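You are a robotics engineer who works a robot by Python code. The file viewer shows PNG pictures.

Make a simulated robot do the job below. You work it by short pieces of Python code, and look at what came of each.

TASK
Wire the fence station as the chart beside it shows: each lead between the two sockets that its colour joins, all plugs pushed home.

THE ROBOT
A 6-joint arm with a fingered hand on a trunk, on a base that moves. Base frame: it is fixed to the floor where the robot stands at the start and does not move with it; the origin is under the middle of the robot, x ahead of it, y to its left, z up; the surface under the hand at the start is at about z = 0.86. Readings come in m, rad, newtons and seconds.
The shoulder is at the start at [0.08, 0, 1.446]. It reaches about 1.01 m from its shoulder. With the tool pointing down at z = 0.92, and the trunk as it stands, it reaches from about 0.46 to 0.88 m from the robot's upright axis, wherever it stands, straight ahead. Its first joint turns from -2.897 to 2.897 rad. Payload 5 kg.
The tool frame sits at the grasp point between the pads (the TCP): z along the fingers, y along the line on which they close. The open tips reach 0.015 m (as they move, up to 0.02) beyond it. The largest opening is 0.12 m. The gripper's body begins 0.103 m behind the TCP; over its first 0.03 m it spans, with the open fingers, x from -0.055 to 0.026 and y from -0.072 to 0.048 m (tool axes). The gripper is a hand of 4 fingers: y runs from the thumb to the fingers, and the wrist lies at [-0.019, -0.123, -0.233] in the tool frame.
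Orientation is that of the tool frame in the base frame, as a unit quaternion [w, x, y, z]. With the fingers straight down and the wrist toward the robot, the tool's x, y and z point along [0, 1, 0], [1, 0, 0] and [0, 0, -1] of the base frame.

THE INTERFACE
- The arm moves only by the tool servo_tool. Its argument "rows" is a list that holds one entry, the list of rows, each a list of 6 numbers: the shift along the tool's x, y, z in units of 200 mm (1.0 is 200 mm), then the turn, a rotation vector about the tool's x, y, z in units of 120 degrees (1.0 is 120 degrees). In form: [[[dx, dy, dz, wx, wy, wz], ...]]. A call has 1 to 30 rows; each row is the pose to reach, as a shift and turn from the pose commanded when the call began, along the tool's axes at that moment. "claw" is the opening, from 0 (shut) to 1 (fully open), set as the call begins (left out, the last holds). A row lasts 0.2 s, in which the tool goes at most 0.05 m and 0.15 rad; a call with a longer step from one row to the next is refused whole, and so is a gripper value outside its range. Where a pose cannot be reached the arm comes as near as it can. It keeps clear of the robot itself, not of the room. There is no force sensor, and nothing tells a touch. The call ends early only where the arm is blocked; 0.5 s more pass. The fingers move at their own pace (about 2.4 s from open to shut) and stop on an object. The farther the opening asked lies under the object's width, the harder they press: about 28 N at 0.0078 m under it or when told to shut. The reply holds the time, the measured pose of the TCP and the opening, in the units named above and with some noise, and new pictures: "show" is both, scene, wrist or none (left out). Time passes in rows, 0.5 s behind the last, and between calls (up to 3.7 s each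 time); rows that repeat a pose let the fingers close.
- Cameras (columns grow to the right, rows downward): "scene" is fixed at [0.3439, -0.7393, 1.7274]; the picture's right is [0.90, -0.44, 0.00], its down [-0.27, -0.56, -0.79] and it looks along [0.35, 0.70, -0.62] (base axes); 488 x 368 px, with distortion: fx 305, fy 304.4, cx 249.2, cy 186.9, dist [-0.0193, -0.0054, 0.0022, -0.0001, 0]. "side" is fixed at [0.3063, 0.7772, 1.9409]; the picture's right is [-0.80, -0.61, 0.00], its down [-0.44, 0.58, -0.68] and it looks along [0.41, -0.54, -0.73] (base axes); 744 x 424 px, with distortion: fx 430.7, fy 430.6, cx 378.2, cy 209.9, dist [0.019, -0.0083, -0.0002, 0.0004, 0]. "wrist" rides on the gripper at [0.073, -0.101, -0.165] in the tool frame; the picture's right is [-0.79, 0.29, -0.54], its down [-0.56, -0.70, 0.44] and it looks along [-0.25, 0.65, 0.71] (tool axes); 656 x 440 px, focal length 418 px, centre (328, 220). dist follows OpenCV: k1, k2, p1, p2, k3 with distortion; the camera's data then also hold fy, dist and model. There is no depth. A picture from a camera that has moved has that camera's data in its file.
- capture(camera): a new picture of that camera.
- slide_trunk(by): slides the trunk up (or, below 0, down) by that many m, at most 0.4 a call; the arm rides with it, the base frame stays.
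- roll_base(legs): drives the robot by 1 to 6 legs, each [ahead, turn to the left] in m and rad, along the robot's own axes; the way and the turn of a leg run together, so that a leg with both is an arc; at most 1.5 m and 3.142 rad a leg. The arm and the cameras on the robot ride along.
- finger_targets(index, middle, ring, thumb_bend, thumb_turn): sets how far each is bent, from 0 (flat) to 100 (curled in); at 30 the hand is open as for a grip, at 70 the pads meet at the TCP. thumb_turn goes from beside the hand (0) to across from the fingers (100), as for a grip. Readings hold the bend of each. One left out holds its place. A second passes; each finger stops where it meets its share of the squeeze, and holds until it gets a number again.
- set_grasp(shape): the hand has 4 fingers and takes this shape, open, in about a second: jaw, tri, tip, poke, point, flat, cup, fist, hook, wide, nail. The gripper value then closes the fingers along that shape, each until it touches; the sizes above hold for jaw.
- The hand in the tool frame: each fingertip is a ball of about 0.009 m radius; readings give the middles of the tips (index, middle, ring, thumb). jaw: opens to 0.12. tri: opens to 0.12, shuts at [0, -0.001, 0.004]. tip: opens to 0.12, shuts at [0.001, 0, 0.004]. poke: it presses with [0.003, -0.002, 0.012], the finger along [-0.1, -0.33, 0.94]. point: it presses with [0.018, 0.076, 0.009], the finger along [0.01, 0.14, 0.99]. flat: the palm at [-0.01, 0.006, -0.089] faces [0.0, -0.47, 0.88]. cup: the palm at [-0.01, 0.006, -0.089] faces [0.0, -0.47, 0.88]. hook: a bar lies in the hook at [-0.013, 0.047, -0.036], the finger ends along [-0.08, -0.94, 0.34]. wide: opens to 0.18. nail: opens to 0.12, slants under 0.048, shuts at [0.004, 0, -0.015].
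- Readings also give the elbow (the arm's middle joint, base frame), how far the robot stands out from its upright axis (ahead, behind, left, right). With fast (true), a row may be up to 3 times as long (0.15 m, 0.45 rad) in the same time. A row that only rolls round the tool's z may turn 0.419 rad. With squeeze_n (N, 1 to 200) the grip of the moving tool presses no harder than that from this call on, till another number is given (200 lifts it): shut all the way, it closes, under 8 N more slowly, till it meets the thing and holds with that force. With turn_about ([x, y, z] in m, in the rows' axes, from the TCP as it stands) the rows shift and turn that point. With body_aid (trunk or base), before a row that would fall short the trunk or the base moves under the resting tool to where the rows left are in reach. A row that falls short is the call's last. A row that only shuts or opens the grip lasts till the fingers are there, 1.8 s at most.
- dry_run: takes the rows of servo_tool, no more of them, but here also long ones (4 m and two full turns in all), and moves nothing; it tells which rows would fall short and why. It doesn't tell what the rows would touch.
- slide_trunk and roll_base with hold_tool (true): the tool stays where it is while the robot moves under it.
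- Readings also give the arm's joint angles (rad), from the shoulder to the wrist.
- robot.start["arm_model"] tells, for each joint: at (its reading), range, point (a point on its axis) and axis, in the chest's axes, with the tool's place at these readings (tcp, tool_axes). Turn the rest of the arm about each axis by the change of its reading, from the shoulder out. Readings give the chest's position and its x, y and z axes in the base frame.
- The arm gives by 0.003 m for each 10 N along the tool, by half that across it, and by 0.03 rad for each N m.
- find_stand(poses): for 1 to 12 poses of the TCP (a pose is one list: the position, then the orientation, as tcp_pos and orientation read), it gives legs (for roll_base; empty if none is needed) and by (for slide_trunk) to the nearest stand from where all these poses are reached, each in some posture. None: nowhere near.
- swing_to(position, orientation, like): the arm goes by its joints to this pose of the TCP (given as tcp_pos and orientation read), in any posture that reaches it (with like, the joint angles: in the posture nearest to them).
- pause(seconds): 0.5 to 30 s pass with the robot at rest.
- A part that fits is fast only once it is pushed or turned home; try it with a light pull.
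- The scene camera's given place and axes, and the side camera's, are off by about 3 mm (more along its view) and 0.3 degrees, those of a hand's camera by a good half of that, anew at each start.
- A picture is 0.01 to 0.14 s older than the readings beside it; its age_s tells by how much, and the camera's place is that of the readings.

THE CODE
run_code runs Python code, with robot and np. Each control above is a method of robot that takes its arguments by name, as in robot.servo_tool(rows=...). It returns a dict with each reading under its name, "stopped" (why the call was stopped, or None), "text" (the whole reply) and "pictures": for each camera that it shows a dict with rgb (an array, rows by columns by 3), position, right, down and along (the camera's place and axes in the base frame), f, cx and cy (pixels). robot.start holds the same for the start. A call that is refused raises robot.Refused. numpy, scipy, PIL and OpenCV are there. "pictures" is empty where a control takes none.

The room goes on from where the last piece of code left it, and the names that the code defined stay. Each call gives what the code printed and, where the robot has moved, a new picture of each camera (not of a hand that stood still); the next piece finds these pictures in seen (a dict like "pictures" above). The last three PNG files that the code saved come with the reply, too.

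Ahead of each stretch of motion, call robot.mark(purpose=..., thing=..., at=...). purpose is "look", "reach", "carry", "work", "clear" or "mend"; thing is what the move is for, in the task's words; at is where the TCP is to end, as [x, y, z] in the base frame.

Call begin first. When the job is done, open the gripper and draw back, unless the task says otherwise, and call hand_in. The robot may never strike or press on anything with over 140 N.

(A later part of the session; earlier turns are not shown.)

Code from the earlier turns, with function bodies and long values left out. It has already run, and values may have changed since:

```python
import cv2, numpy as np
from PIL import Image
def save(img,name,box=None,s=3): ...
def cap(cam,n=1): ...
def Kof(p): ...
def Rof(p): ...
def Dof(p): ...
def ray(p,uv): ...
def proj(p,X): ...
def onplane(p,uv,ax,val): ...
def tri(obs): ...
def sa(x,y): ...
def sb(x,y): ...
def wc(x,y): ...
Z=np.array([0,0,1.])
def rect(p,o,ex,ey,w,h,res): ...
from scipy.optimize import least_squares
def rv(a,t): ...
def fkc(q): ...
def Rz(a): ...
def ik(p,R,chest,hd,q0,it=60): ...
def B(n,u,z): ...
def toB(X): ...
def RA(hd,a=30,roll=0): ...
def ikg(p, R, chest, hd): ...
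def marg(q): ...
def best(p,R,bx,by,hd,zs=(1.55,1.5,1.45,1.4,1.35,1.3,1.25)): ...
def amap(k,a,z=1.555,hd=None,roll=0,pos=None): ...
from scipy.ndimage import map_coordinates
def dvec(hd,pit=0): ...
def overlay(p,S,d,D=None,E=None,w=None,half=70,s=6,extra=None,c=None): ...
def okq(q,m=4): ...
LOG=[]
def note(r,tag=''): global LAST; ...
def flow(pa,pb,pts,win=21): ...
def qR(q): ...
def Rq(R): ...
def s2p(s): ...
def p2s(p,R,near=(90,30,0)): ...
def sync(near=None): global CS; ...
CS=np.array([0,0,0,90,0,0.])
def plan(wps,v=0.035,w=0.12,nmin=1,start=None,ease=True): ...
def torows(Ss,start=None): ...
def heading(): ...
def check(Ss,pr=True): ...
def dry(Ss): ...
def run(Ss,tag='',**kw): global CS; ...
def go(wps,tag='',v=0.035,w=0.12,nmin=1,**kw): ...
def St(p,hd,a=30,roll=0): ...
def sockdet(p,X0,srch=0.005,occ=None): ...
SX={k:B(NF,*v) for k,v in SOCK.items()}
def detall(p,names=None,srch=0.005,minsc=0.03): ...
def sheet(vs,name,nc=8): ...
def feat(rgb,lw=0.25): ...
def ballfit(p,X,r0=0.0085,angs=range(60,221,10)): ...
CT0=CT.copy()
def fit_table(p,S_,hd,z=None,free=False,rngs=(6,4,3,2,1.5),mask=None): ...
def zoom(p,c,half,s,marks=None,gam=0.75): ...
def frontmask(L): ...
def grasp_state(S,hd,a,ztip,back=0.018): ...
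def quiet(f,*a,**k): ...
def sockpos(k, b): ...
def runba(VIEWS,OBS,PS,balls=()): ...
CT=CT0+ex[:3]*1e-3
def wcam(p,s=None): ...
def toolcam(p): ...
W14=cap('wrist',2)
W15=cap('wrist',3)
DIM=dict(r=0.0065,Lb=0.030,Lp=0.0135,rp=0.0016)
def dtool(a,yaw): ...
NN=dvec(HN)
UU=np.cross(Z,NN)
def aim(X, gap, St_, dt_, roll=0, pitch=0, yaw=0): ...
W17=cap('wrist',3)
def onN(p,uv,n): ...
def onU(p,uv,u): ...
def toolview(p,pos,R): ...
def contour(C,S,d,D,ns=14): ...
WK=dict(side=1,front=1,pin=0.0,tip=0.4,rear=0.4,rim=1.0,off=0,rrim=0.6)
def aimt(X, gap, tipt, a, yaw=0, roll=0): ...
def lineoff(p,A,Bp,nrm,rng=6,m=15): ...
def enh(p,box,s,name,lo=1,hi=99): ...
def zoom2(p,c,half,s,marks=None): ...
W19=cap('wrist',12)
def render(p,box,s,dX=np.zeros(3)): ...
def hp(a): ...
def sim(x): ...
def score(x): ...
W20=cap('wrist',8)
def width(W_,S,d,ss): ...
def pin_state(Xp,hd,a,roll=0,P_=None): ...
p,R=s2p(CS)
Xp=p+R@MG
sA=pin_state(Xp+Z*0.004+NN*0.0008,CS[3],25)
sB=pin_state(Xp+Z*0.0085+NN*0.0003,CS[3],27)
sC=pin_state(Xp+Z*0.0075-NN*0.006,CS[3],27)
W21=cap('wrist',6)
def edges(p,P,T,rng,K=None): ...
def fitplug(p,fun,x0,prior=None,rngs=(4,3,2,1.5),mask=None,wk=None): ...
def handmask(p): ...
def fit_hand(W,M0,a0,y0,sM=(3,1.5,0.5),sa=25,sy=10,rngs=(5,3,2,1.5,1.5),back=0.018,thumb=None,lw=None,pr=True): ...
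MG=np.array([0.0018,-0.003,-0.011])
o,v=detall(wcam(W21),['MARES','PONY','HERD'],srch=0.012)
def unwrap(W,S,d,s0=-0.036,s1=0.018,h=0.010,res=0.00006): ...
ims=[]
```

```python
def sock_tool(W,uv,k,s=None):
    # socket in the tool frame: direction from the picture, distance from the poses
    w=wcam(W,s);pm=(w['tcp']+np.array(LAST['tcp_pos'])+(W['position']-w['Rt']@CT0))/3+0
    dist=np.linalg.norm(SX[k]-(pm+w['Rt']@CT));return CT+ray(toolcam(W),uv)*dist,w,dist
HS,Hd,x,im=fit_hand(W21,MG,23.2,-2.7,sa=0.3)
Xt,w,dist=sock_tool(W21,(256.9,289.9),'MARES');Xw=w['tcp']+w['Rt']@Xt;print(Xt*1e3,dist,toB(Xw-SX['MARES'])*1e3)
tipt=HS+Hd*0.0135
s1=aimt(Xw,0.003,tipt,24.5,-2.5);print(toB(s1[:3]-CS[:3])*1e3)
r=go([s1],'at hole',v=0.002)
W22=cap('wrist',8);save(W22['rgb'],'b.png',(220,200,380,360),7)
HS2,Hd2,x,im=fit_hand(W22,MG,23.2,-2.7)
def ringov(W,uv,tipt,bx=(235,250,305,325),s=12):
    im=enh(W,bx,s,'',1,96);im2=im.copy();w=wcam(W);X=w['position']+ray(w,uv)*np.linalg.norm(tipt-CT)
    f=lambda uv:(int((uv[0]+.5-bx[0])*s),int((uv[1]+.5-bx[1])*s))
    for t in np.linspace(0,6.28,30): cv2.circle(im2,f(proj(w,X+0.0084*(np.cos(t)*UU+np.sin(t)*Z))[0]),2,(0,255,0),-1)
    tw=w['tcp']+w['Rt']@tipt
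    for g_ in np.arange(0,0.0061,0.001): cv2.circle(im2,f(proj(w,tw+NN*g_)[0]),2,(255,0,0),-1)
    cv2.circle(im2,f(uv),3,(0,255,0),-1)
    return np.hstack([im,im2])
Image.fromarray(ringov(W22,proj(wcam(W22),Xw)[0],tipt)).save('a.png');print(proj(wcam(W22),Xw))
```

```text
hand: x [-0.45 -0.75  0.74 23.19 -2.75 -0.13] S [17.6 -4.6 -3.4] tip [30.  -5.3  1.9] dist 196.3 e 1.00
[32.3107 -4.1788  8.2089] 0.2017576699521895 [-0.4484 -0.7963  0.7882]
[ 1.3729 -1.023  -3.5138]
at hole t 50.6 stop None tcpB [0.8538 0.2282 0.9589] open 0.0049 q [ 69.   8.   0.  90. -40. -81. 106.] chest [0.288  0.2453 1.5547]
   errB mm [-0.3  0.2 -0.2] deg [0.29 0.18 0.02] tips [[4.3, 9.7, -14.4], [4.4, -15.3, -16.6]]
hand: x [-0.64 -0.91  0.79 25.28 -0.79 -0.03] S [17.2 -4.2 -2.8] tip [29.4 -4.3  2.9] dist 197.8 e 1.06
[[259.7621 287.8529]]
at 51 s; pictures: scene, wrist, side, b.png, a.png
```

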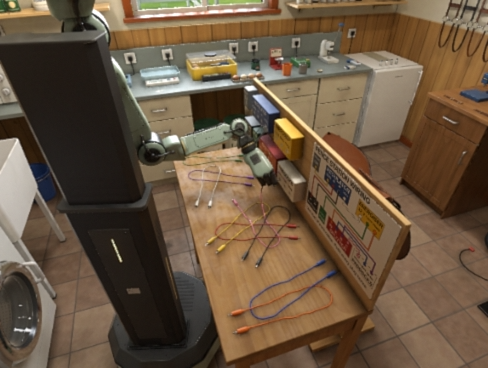

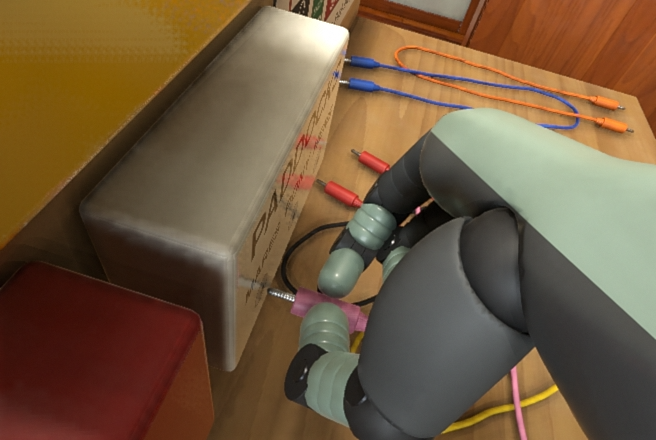

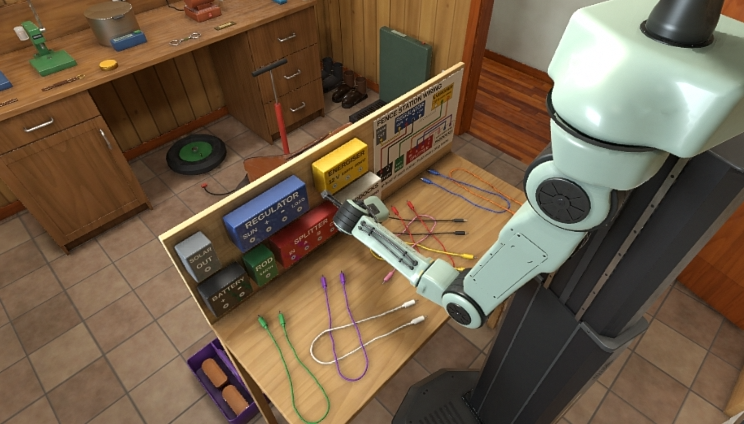

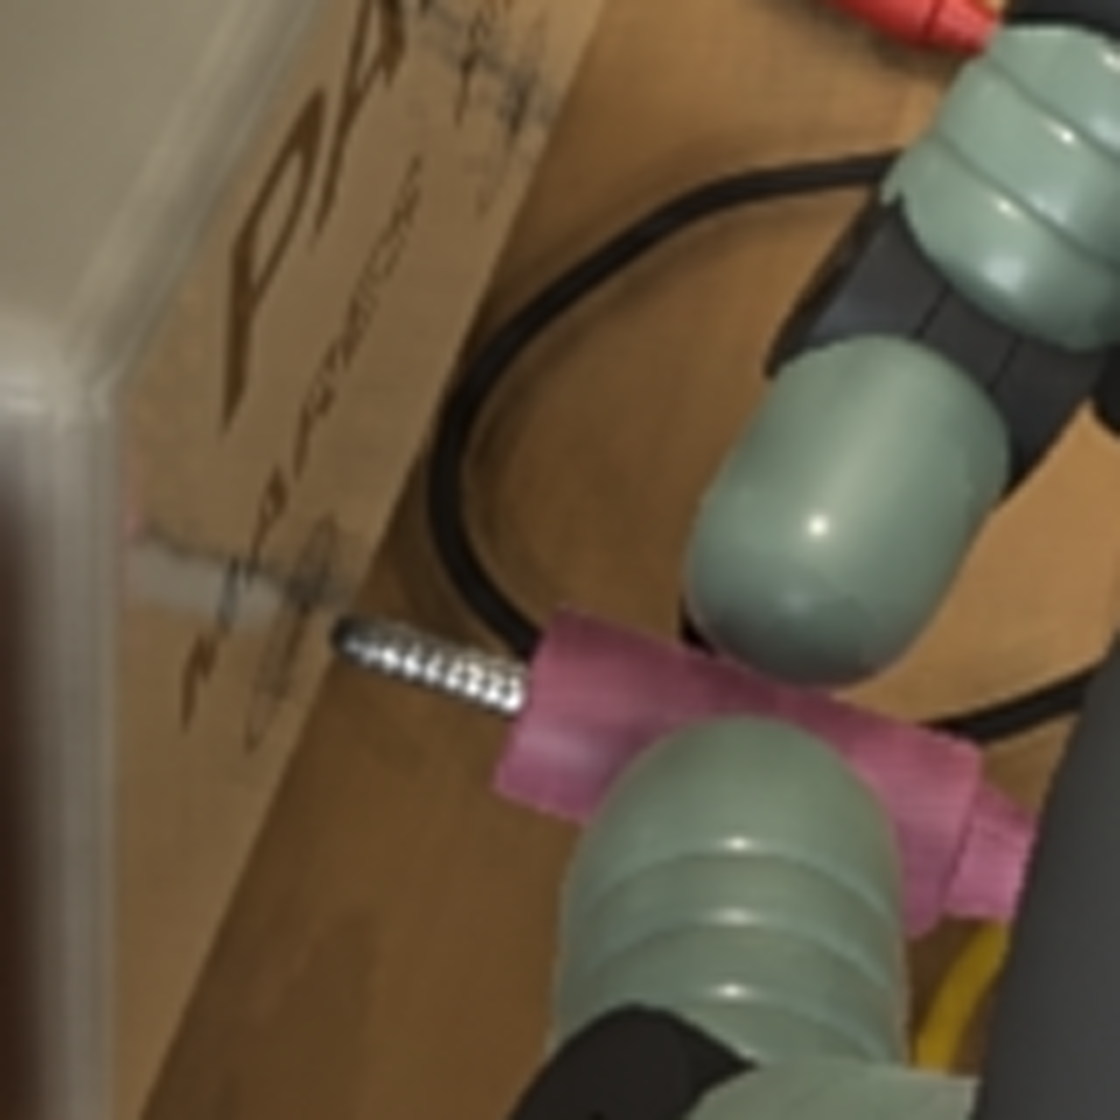

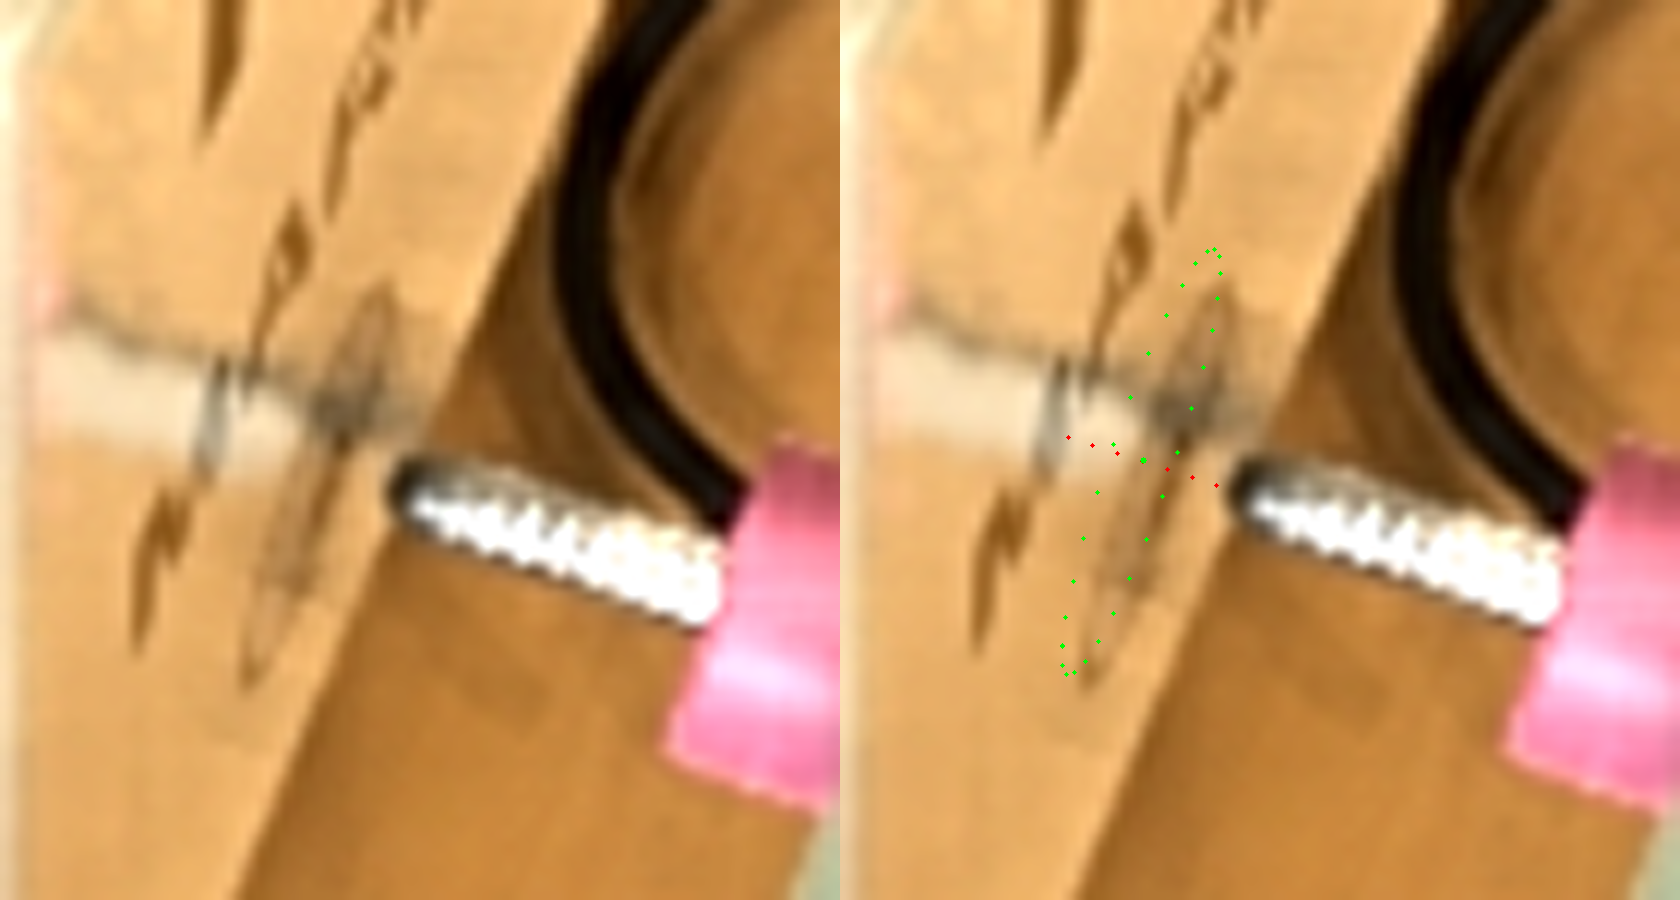

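```python
def imgdown(w,tipt):
    tw=w['tcp']+w['Rt']@tipt;v=tw-w['position'];v-=NN*(v@NN);v/=np.linalg.norm(v);e=np.cross(NN,v);return e*np.sign(e@UU),v
ed,er=imgdown(wcam(W22),tipt);print(toB(ed),toB(er))
s=CS.copy();s[:3]+=ed*0.00085
P=[s+np.r_[NN*t,0,0,0] for t in(0.0005,0.002,0.0035,0.005,0.0065)]
r=run(P,'enter')
W23=cap('wrist',6);save(W23['rgb'],'b.png',(220,200,380,360),7)
Image.fromarray(enh(W23,(235,250,305,325),12,'',1,96)).save('a.png')
```

```text
[ 0.0028  0.8708 -0.4916] [-0.0016 -0.4916 -0.8708]
enter t 52.5 stop None tcpB [0.8602 0.2283 0.9586] open 0.0036 q [ 69.   9.   0.  89. -40. -81. 106.] chest [0.2877 0.2454 1.5547]
   errB mm [-0.3 -0.5 -0. ] deg [0.16 0.06 0.11] tips [[6.2, 9.8, -13.2], [3.5, -15.0, -16.9]]
at 53 s; pictures: scene, wrist, side, b.png, a.png
```

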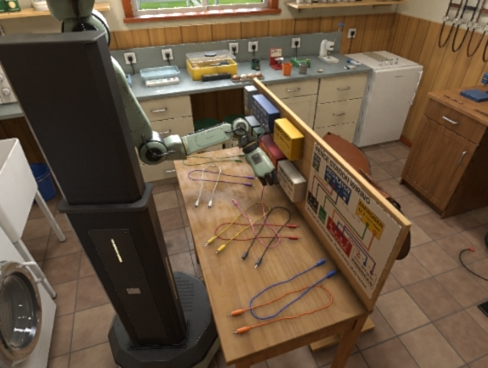

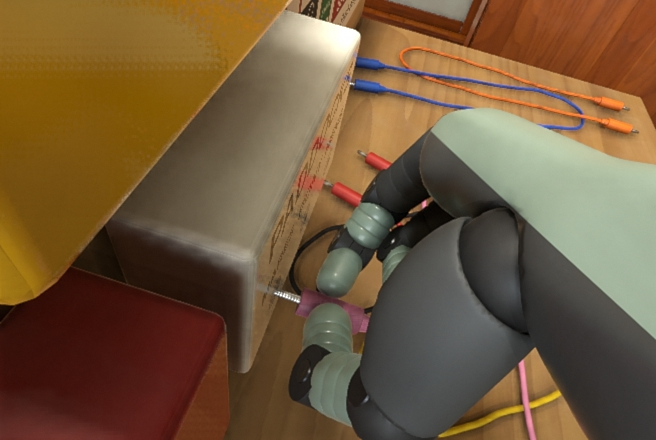

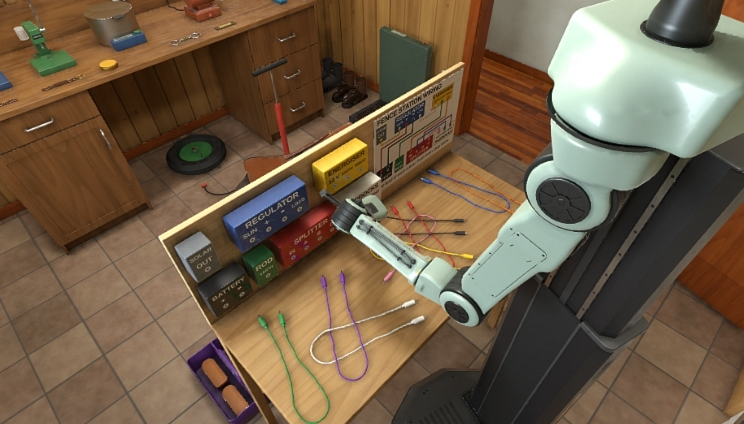

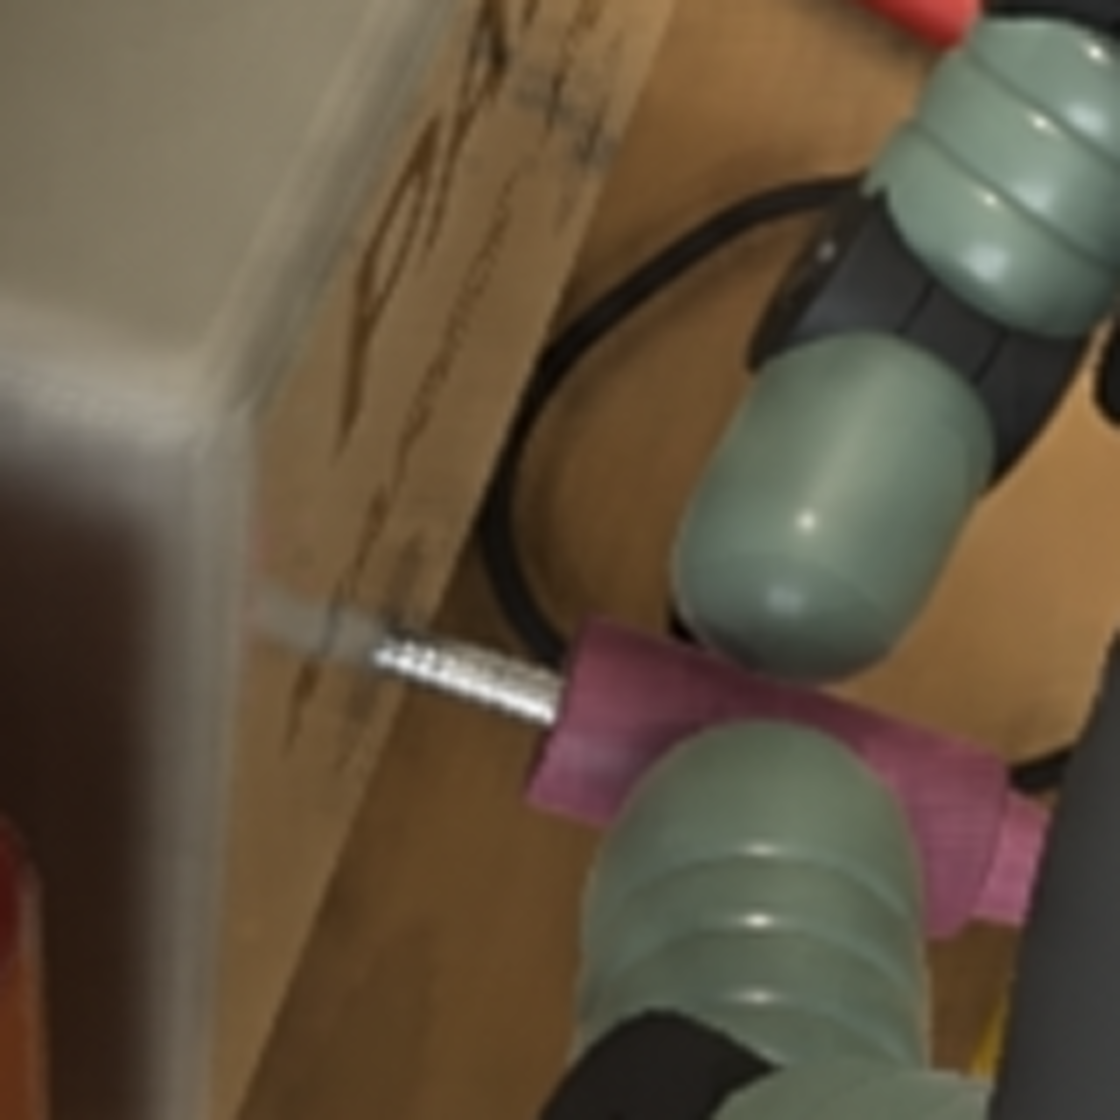

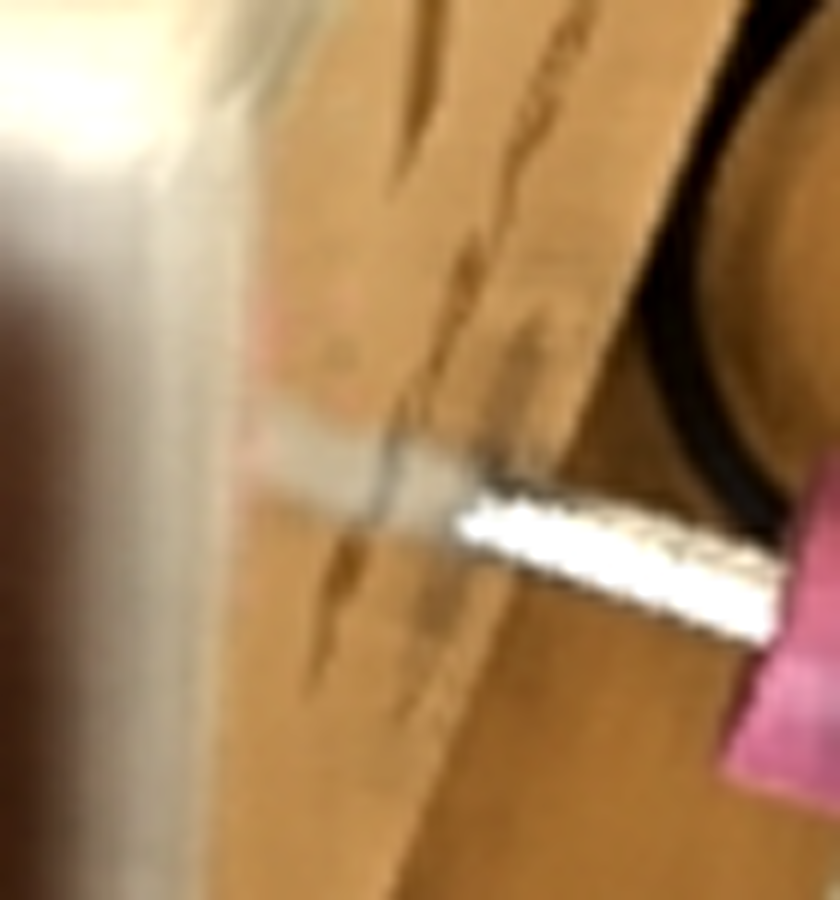

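```python
s=CS.copy()
P=[s,s]+[s+np.r_[NN*t,0,0,0] for t in(0.0025,0.005)]
r=run(P,'push',claw=0.0,squeeze_n=26);print(r['bend'])
W24=cap('wrist',6);save(W24['rgb'],'b.png',(220,200,380,360),7)
Image.fromarray(enh(W24,(245,250,315,325),12,'',1,96)).save('a.png')
```

```text
push t 53.9 stop None tcpB [0.8624 0.2283 0.9577] open 0.0031 q [ 69.   9.   0.  88. -40. -81. 106.] chest [0.2863 0.2438 1.5547]
   errB mm [-3.1 -0.4 -0.9] deg [0.02 0.05 0.2 ] tips [[6.2, 9.8, -13.2], [1.9, -14.8, -17.6]]
[75.0, 100.0, 100.0, 48.0, 100.0]
at 54 s; pictures: scene, wrist, side, b.png, a.png
```

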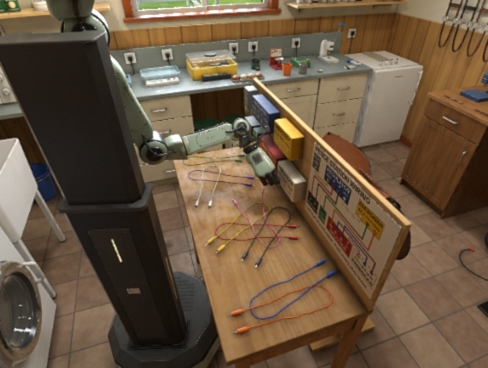

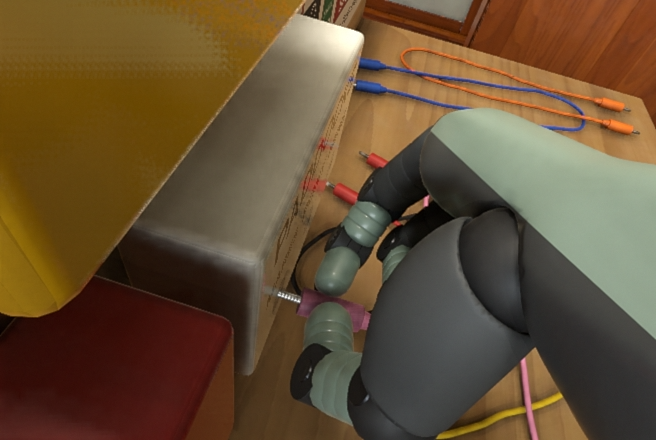

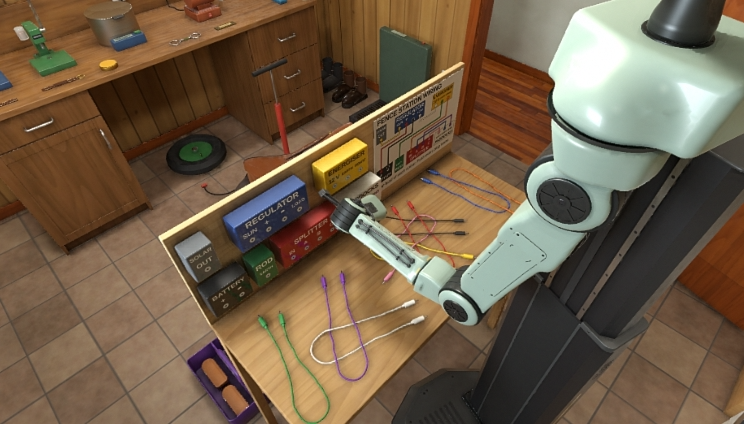

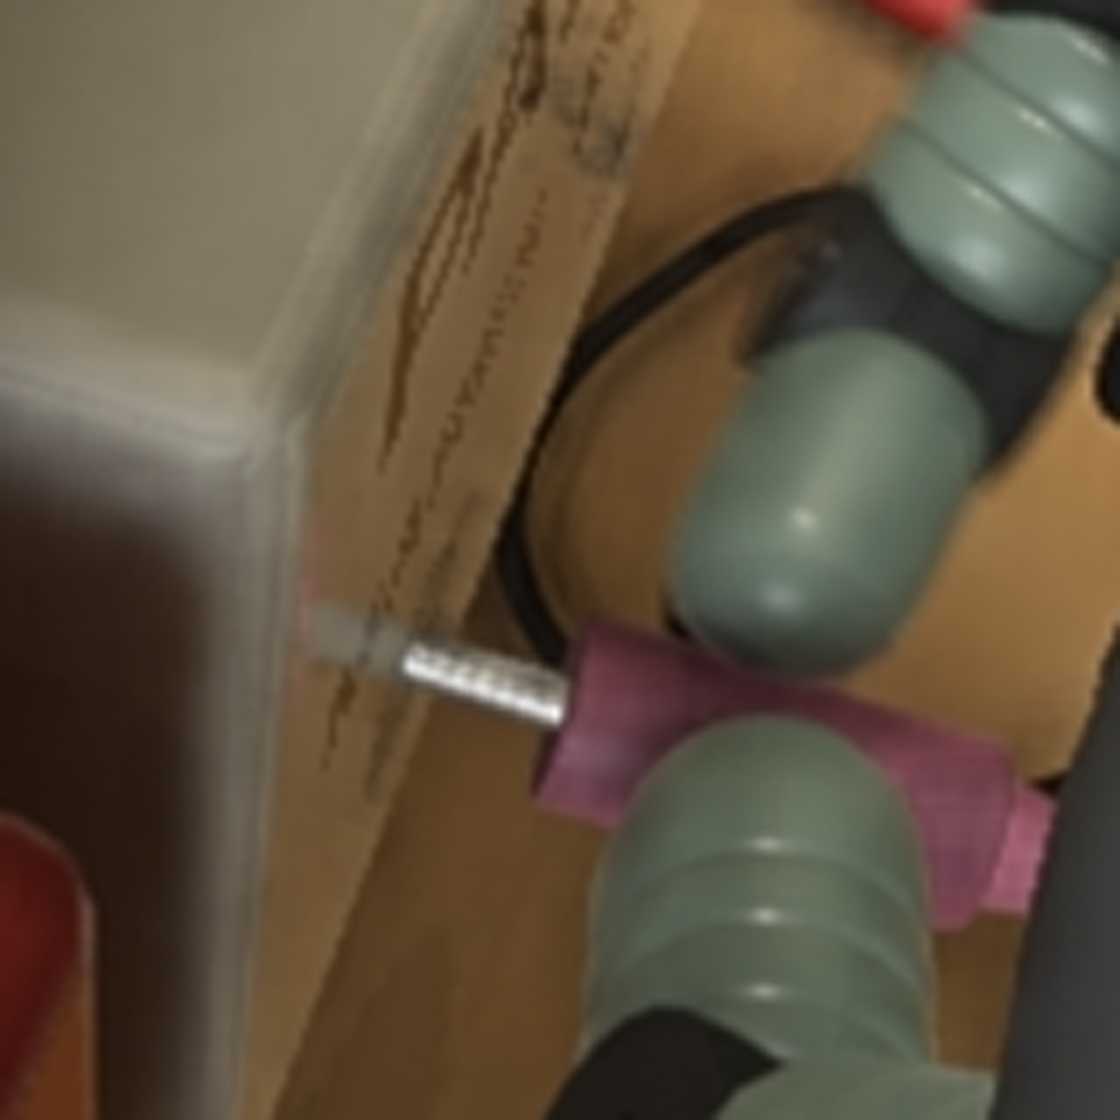

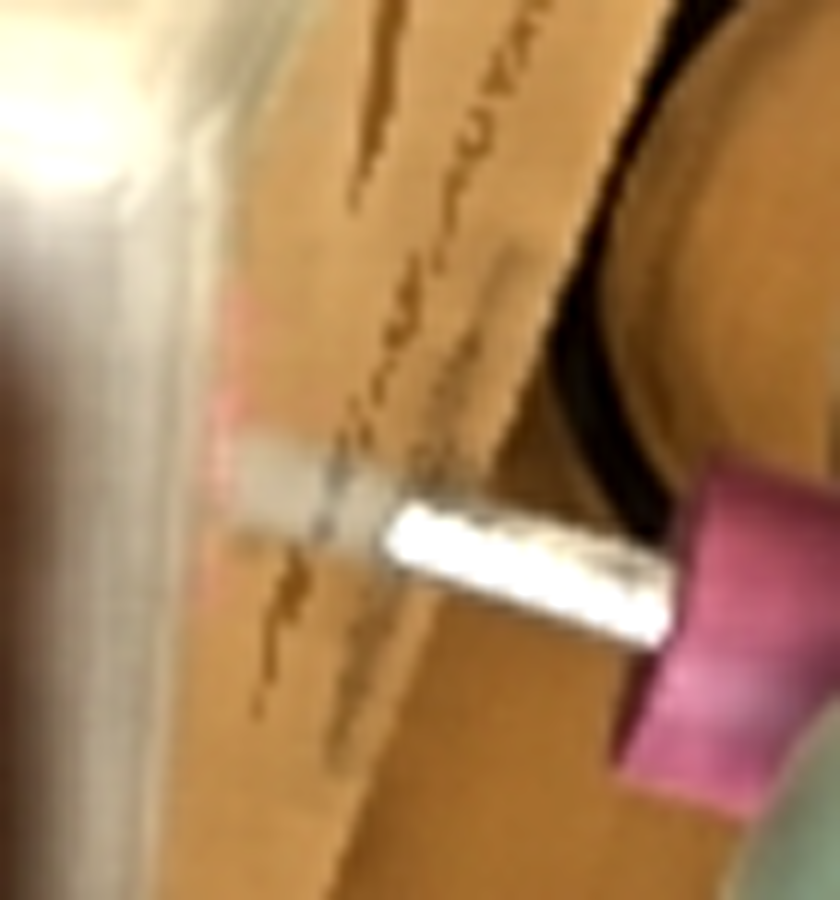

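```python
p,R=s2p(CS);Xp=p+R@MG
sA=pin_state(Xp+NN*0.0025+Z*0.0005,CS[3]+0.7,25.5);sB=pin_state(Xp+NN*0.005+Z*0.001,CS[3]+1.5,26.5)
r=run([sA,sB],'push');print(r['bend'])
W25=cap('wrist',4);save(W25['rgb'],'b.png',(220,200,380,360),7)
```

```text
push t 54.9 stop None tcpB [0.8655 0.2269 0.9588] open 0.0024 q [ 69.   8.   0.  89. -40. -78. 106.] chest [0.2844 0.2449 1.5547]
   errB mm [-5.6 -1.9 -1. ] deg [-0.03  0.43  0.07] tips [[5.1, 10.4, -13.8], [0.8, -14.4, -16.4]]
[74.0, 100.0, 100.0, 48.0, 100.0]
at 55 s; pictures: scene, wrist, side, b.png
```

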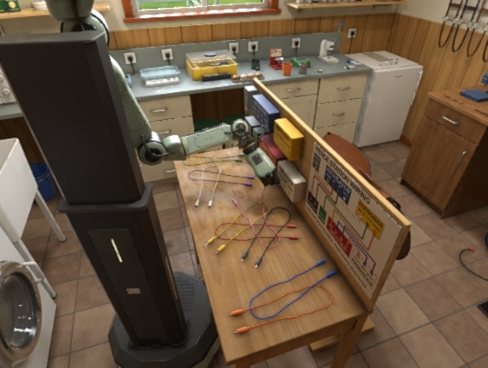

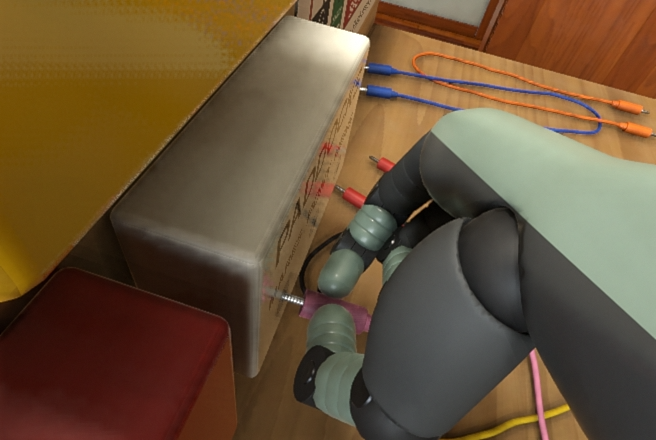

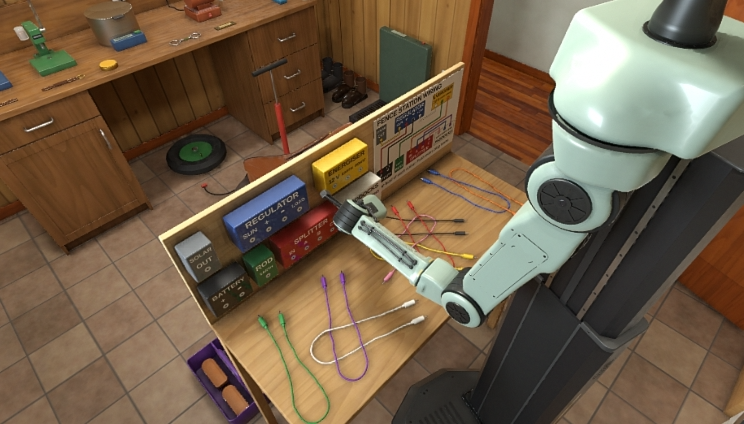

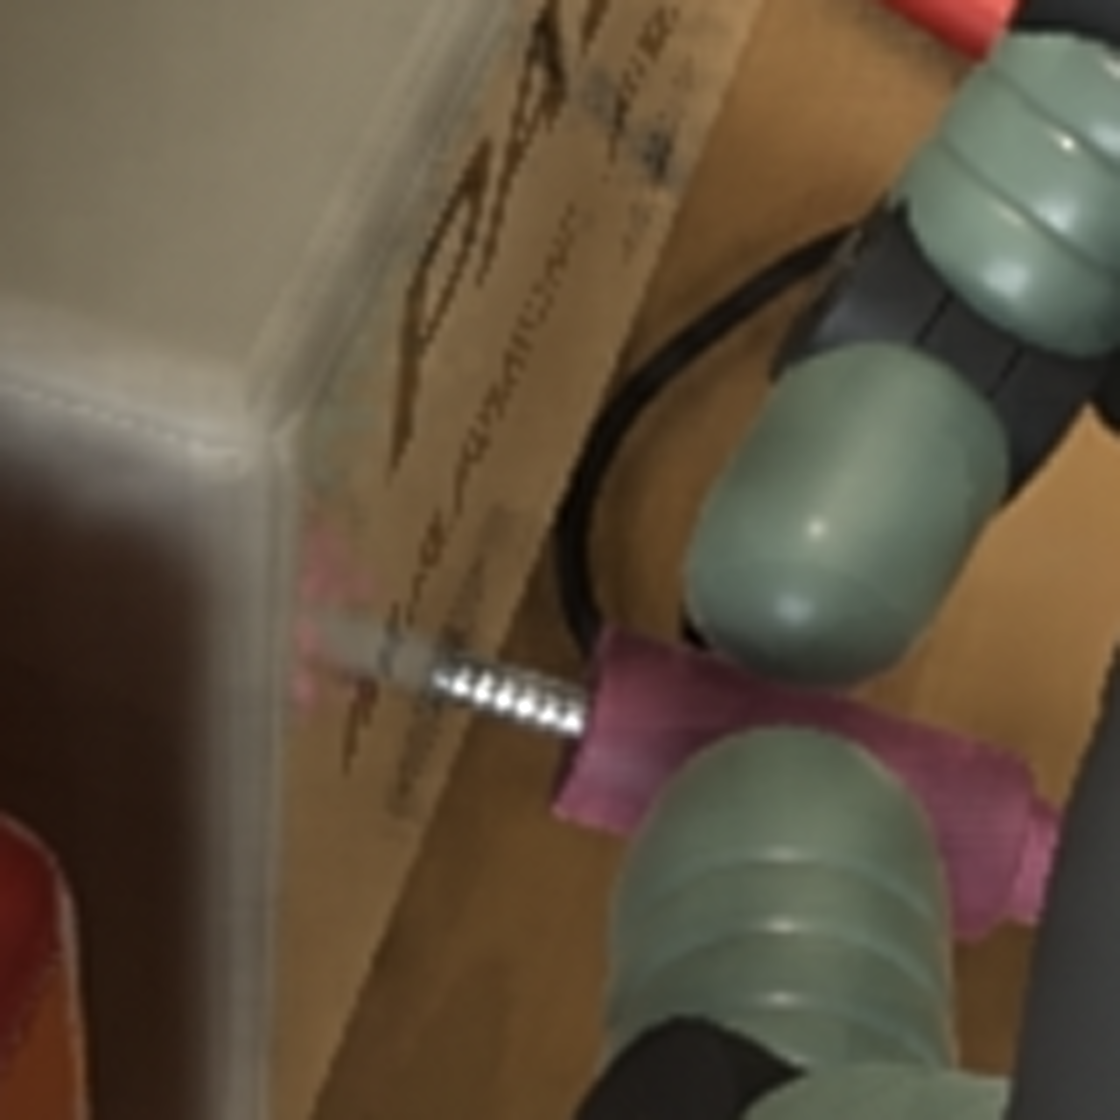

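```python
WK0=dict(WK);WK['tip']=0
ims=[]
for W_,i in[(W22,-4),(W23,-3),(W24,-2),(W25,-1)]:
    rr=LOG[i][1]
    S,d,x,im=fit_hand(W_,MG+np.array([-0.002,0,-0.001]),20,-4,thumb=rr['fingertips'][3]);u=unwrap(W_,S,d).astype(np.float32);u=np.clip(u/np.percentile(u,95)*230,0,255).astype(np.uint8);ims.append(u)
    w=wcam(W_,np.array(rr['tcp_pos']));dw=w['Rt']@d;Sw=w['tcp']+w['Rt']@S
    print('   world dir yaw,pitch',np.degrees([dw@UU,dw@Z]).round(1),'S-sock',(toB(Sw-SX['MARES'])*1e3).round(1),'tip',(toB(Sw+dw*0.0135-SX['MARES'])*1e3).round(1),'chest',toB(rr['chest position']),rr['chest axes'][2])
sheet(ims,'a.png',2)
```

```text
hand: x [-2.41 -0.96  0.14 24.43 -2.05  0.  ] S [13.9 -4.6 -5.3] tip [26.1 -5.1  0.3] dist 196.0 e 1.40
   world dir yaw,pitch [-0.4 -0. ] S-sock [-21.4  -0.4   0.4] tip [-7.9 -0.5  0.4] chest [0.288  0.2453 1.5547] [0.0002, -0.0001, 1.0]
hand: x [-0.44 -0.82  0.86 21.27 -2.58  0.  ] S [15.9 -4.6 -4.8] tip [28.4 -5.2  0.1] dist 195.2 e 1.42
   world dir yaw,pitch [0.2 3.2] S-sock [-13.   -0.4   0.5] tip [ 0.5 -0.4  1.3] chest [0.2877 0.2454 1.5547] [0.0, 0.0, 1.0]
hand: x [-1.47 -0.86 -0.06 16.06 -7.57  0.  ] S [15.6 -6.2 -7.6] tip [28.4 -8.  -3.9] dist 190.5 e 1.44
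   world dir yaw,pitch [5.3 8.3] S-sock [-12.1   1.3   2.1] tip [1.2 2.5 4. ] chest [0.2863 0.2438 1.5547] [-0.0006, 0.0002, 1.0]
hand: x [-1.79 -0.7   0.62 22.31 -3.6   0.  ] S [14.5 -4.8 -5.2] tip [27.  -5.7 -0.1] dist 195.2 e 1.28
   world dir yaw,pitch [2.6 3.8] S-sock [-9.5 -1.2  0.9] tip [ 3.9 -0.6  1.8] chest [0.2844 0.2449 1.5547] [-0.0015, 0.0003, 1.0]
at 55 s; pictures: a.png
```

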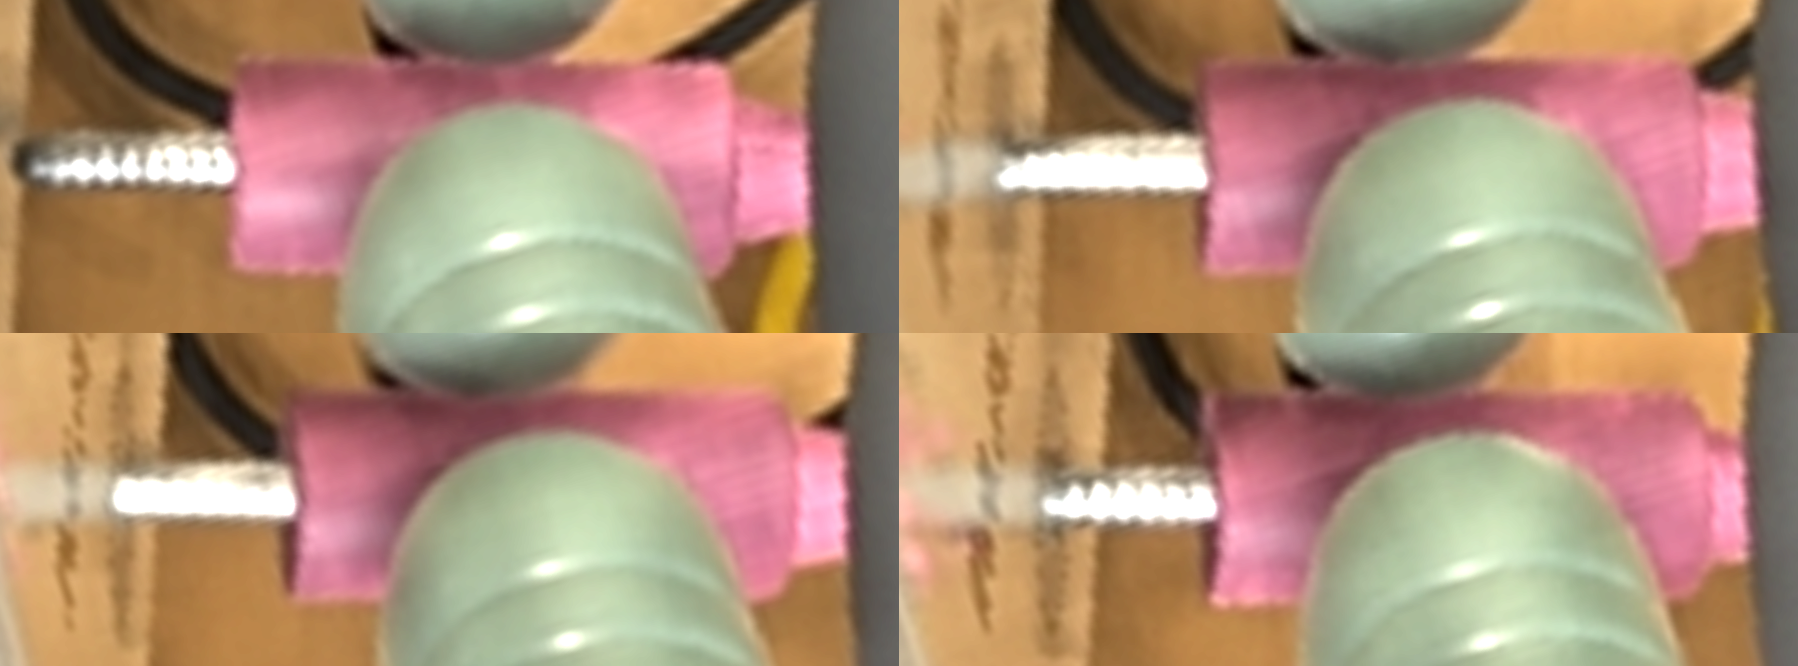

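```python
s=CS.copy()
sA=s+np.r_[Z*0.001+UU*0.001+NN*0.0005,0,0,0];sB=s+np.r_[Z*0.0022+UU*0.002+NN*0.0015,0,0,0]
r=run([sA,sB,sB],'align');print(r['bend'],r['chest axes'][2])
W26=cap('wrist',4);save(W26['rgb'],'b.png',(220,200,380,360),7)
```

```text
align t 55.8 stop None tcpB [0.8701 0.2303 0.9611] open 0.0023 q [ 69.   9.   0.  88. -40. -78. 106.] chest [0.2874 0.2446 1.554 ]
   errB mm [-2.5 -0.4 -0.9] deg [ 0.01  0.3  -0.05] tips [[4.8, 9.9, -14.3], [1.8, -13.9, -17.0]]
[75.0, 100.0, 100.0, 48.0, 100.0] [-0.0009, -0.0001, 1.0]
at 56 s; pictures: scene, wrist, side, b.png
```

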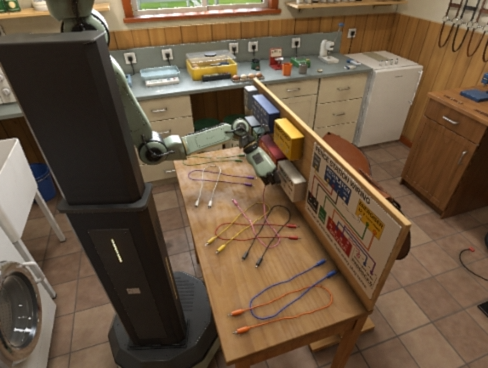

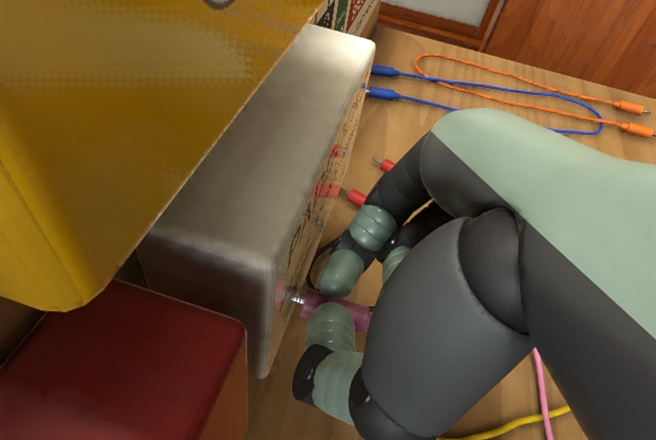

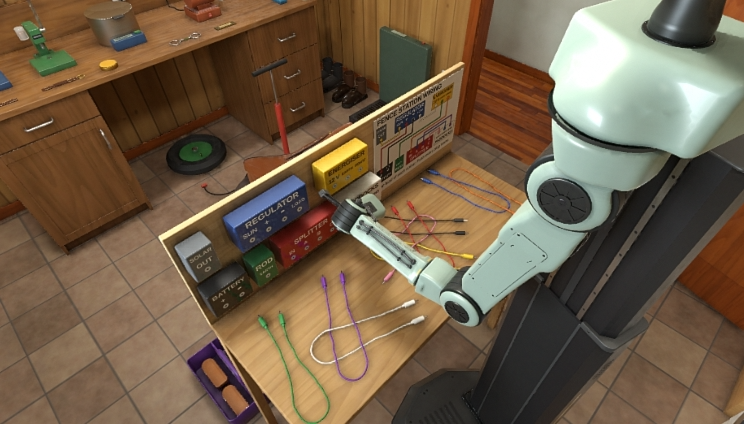

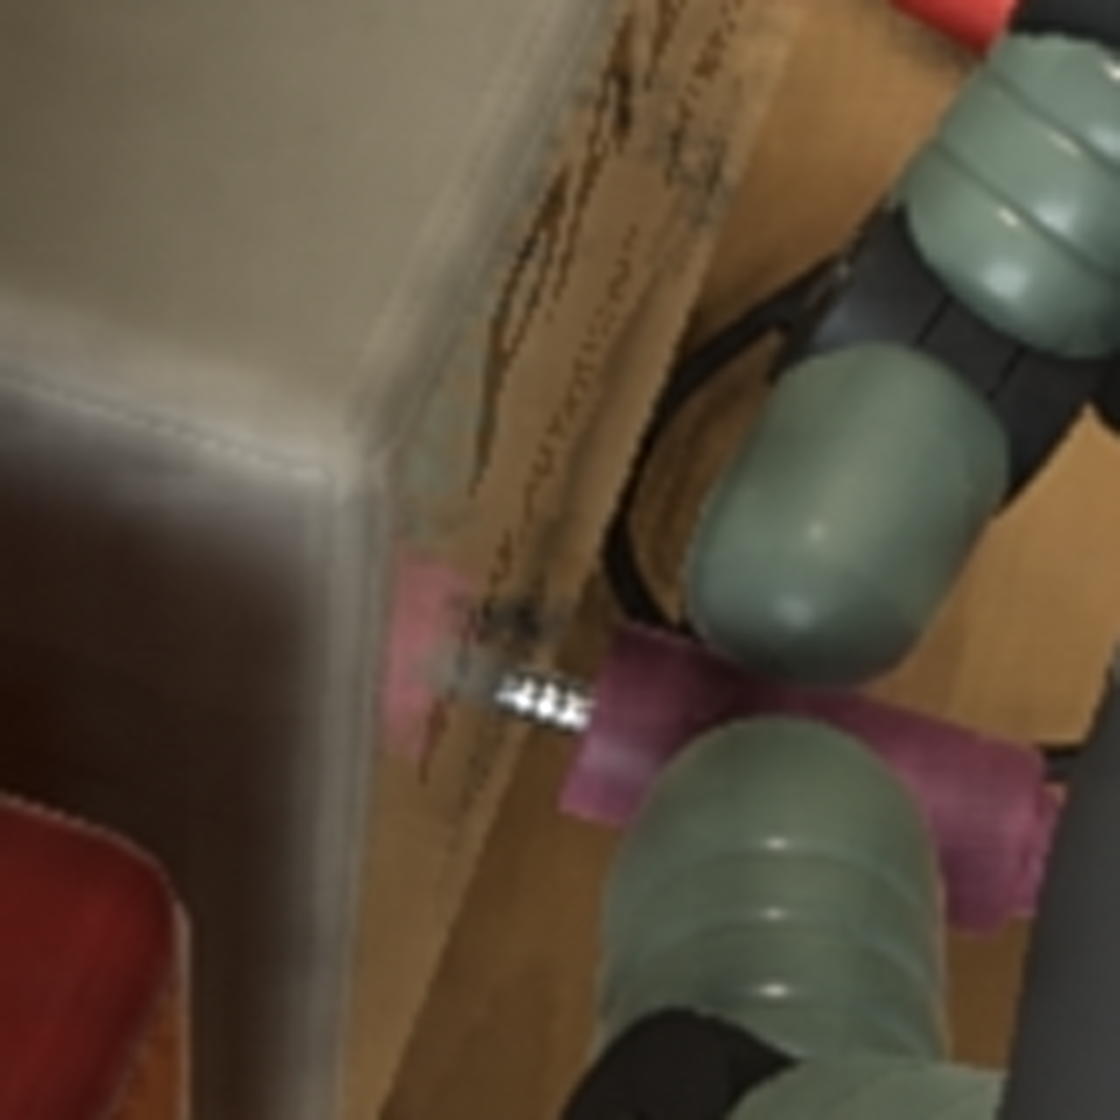

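```python
p,R=s2p(CS);Xp=p+R@MG;h_=CS[3]
P=[pin_state(Xp+NN*t+Z*0.0002,h_,a_) for t,a_ in[(0.003,27),(0.006,27.5),(0.0085,28)]]
r=run(P,'home');print(r['bend'],r['chest axes'][2])
W27=cap('wrist',4);save(W27['rgb'],'b.png',(220,200,380,360),7)
```

```text
home t 56.8 stop None tcpB [0.8752 0.2296 0.9621] open 0.0028 q [ 69.   9.   0.  87. -41. -77. 108.] chest [0.2854 0.2455 1.5543]
   errB mm [-6.1 -1.2 -0.1] deg [ 0.03  0.37 -0.19] tips [[4.0, 9.0, -13.4], [1.8, -13.9, -17.0]]
[75.0, 100.0, 100.0, 48.0, 100.0] [-0.0018, 0.0006, 1.0]
at 57 s; pictures: scene, wrist, side, b.png
```

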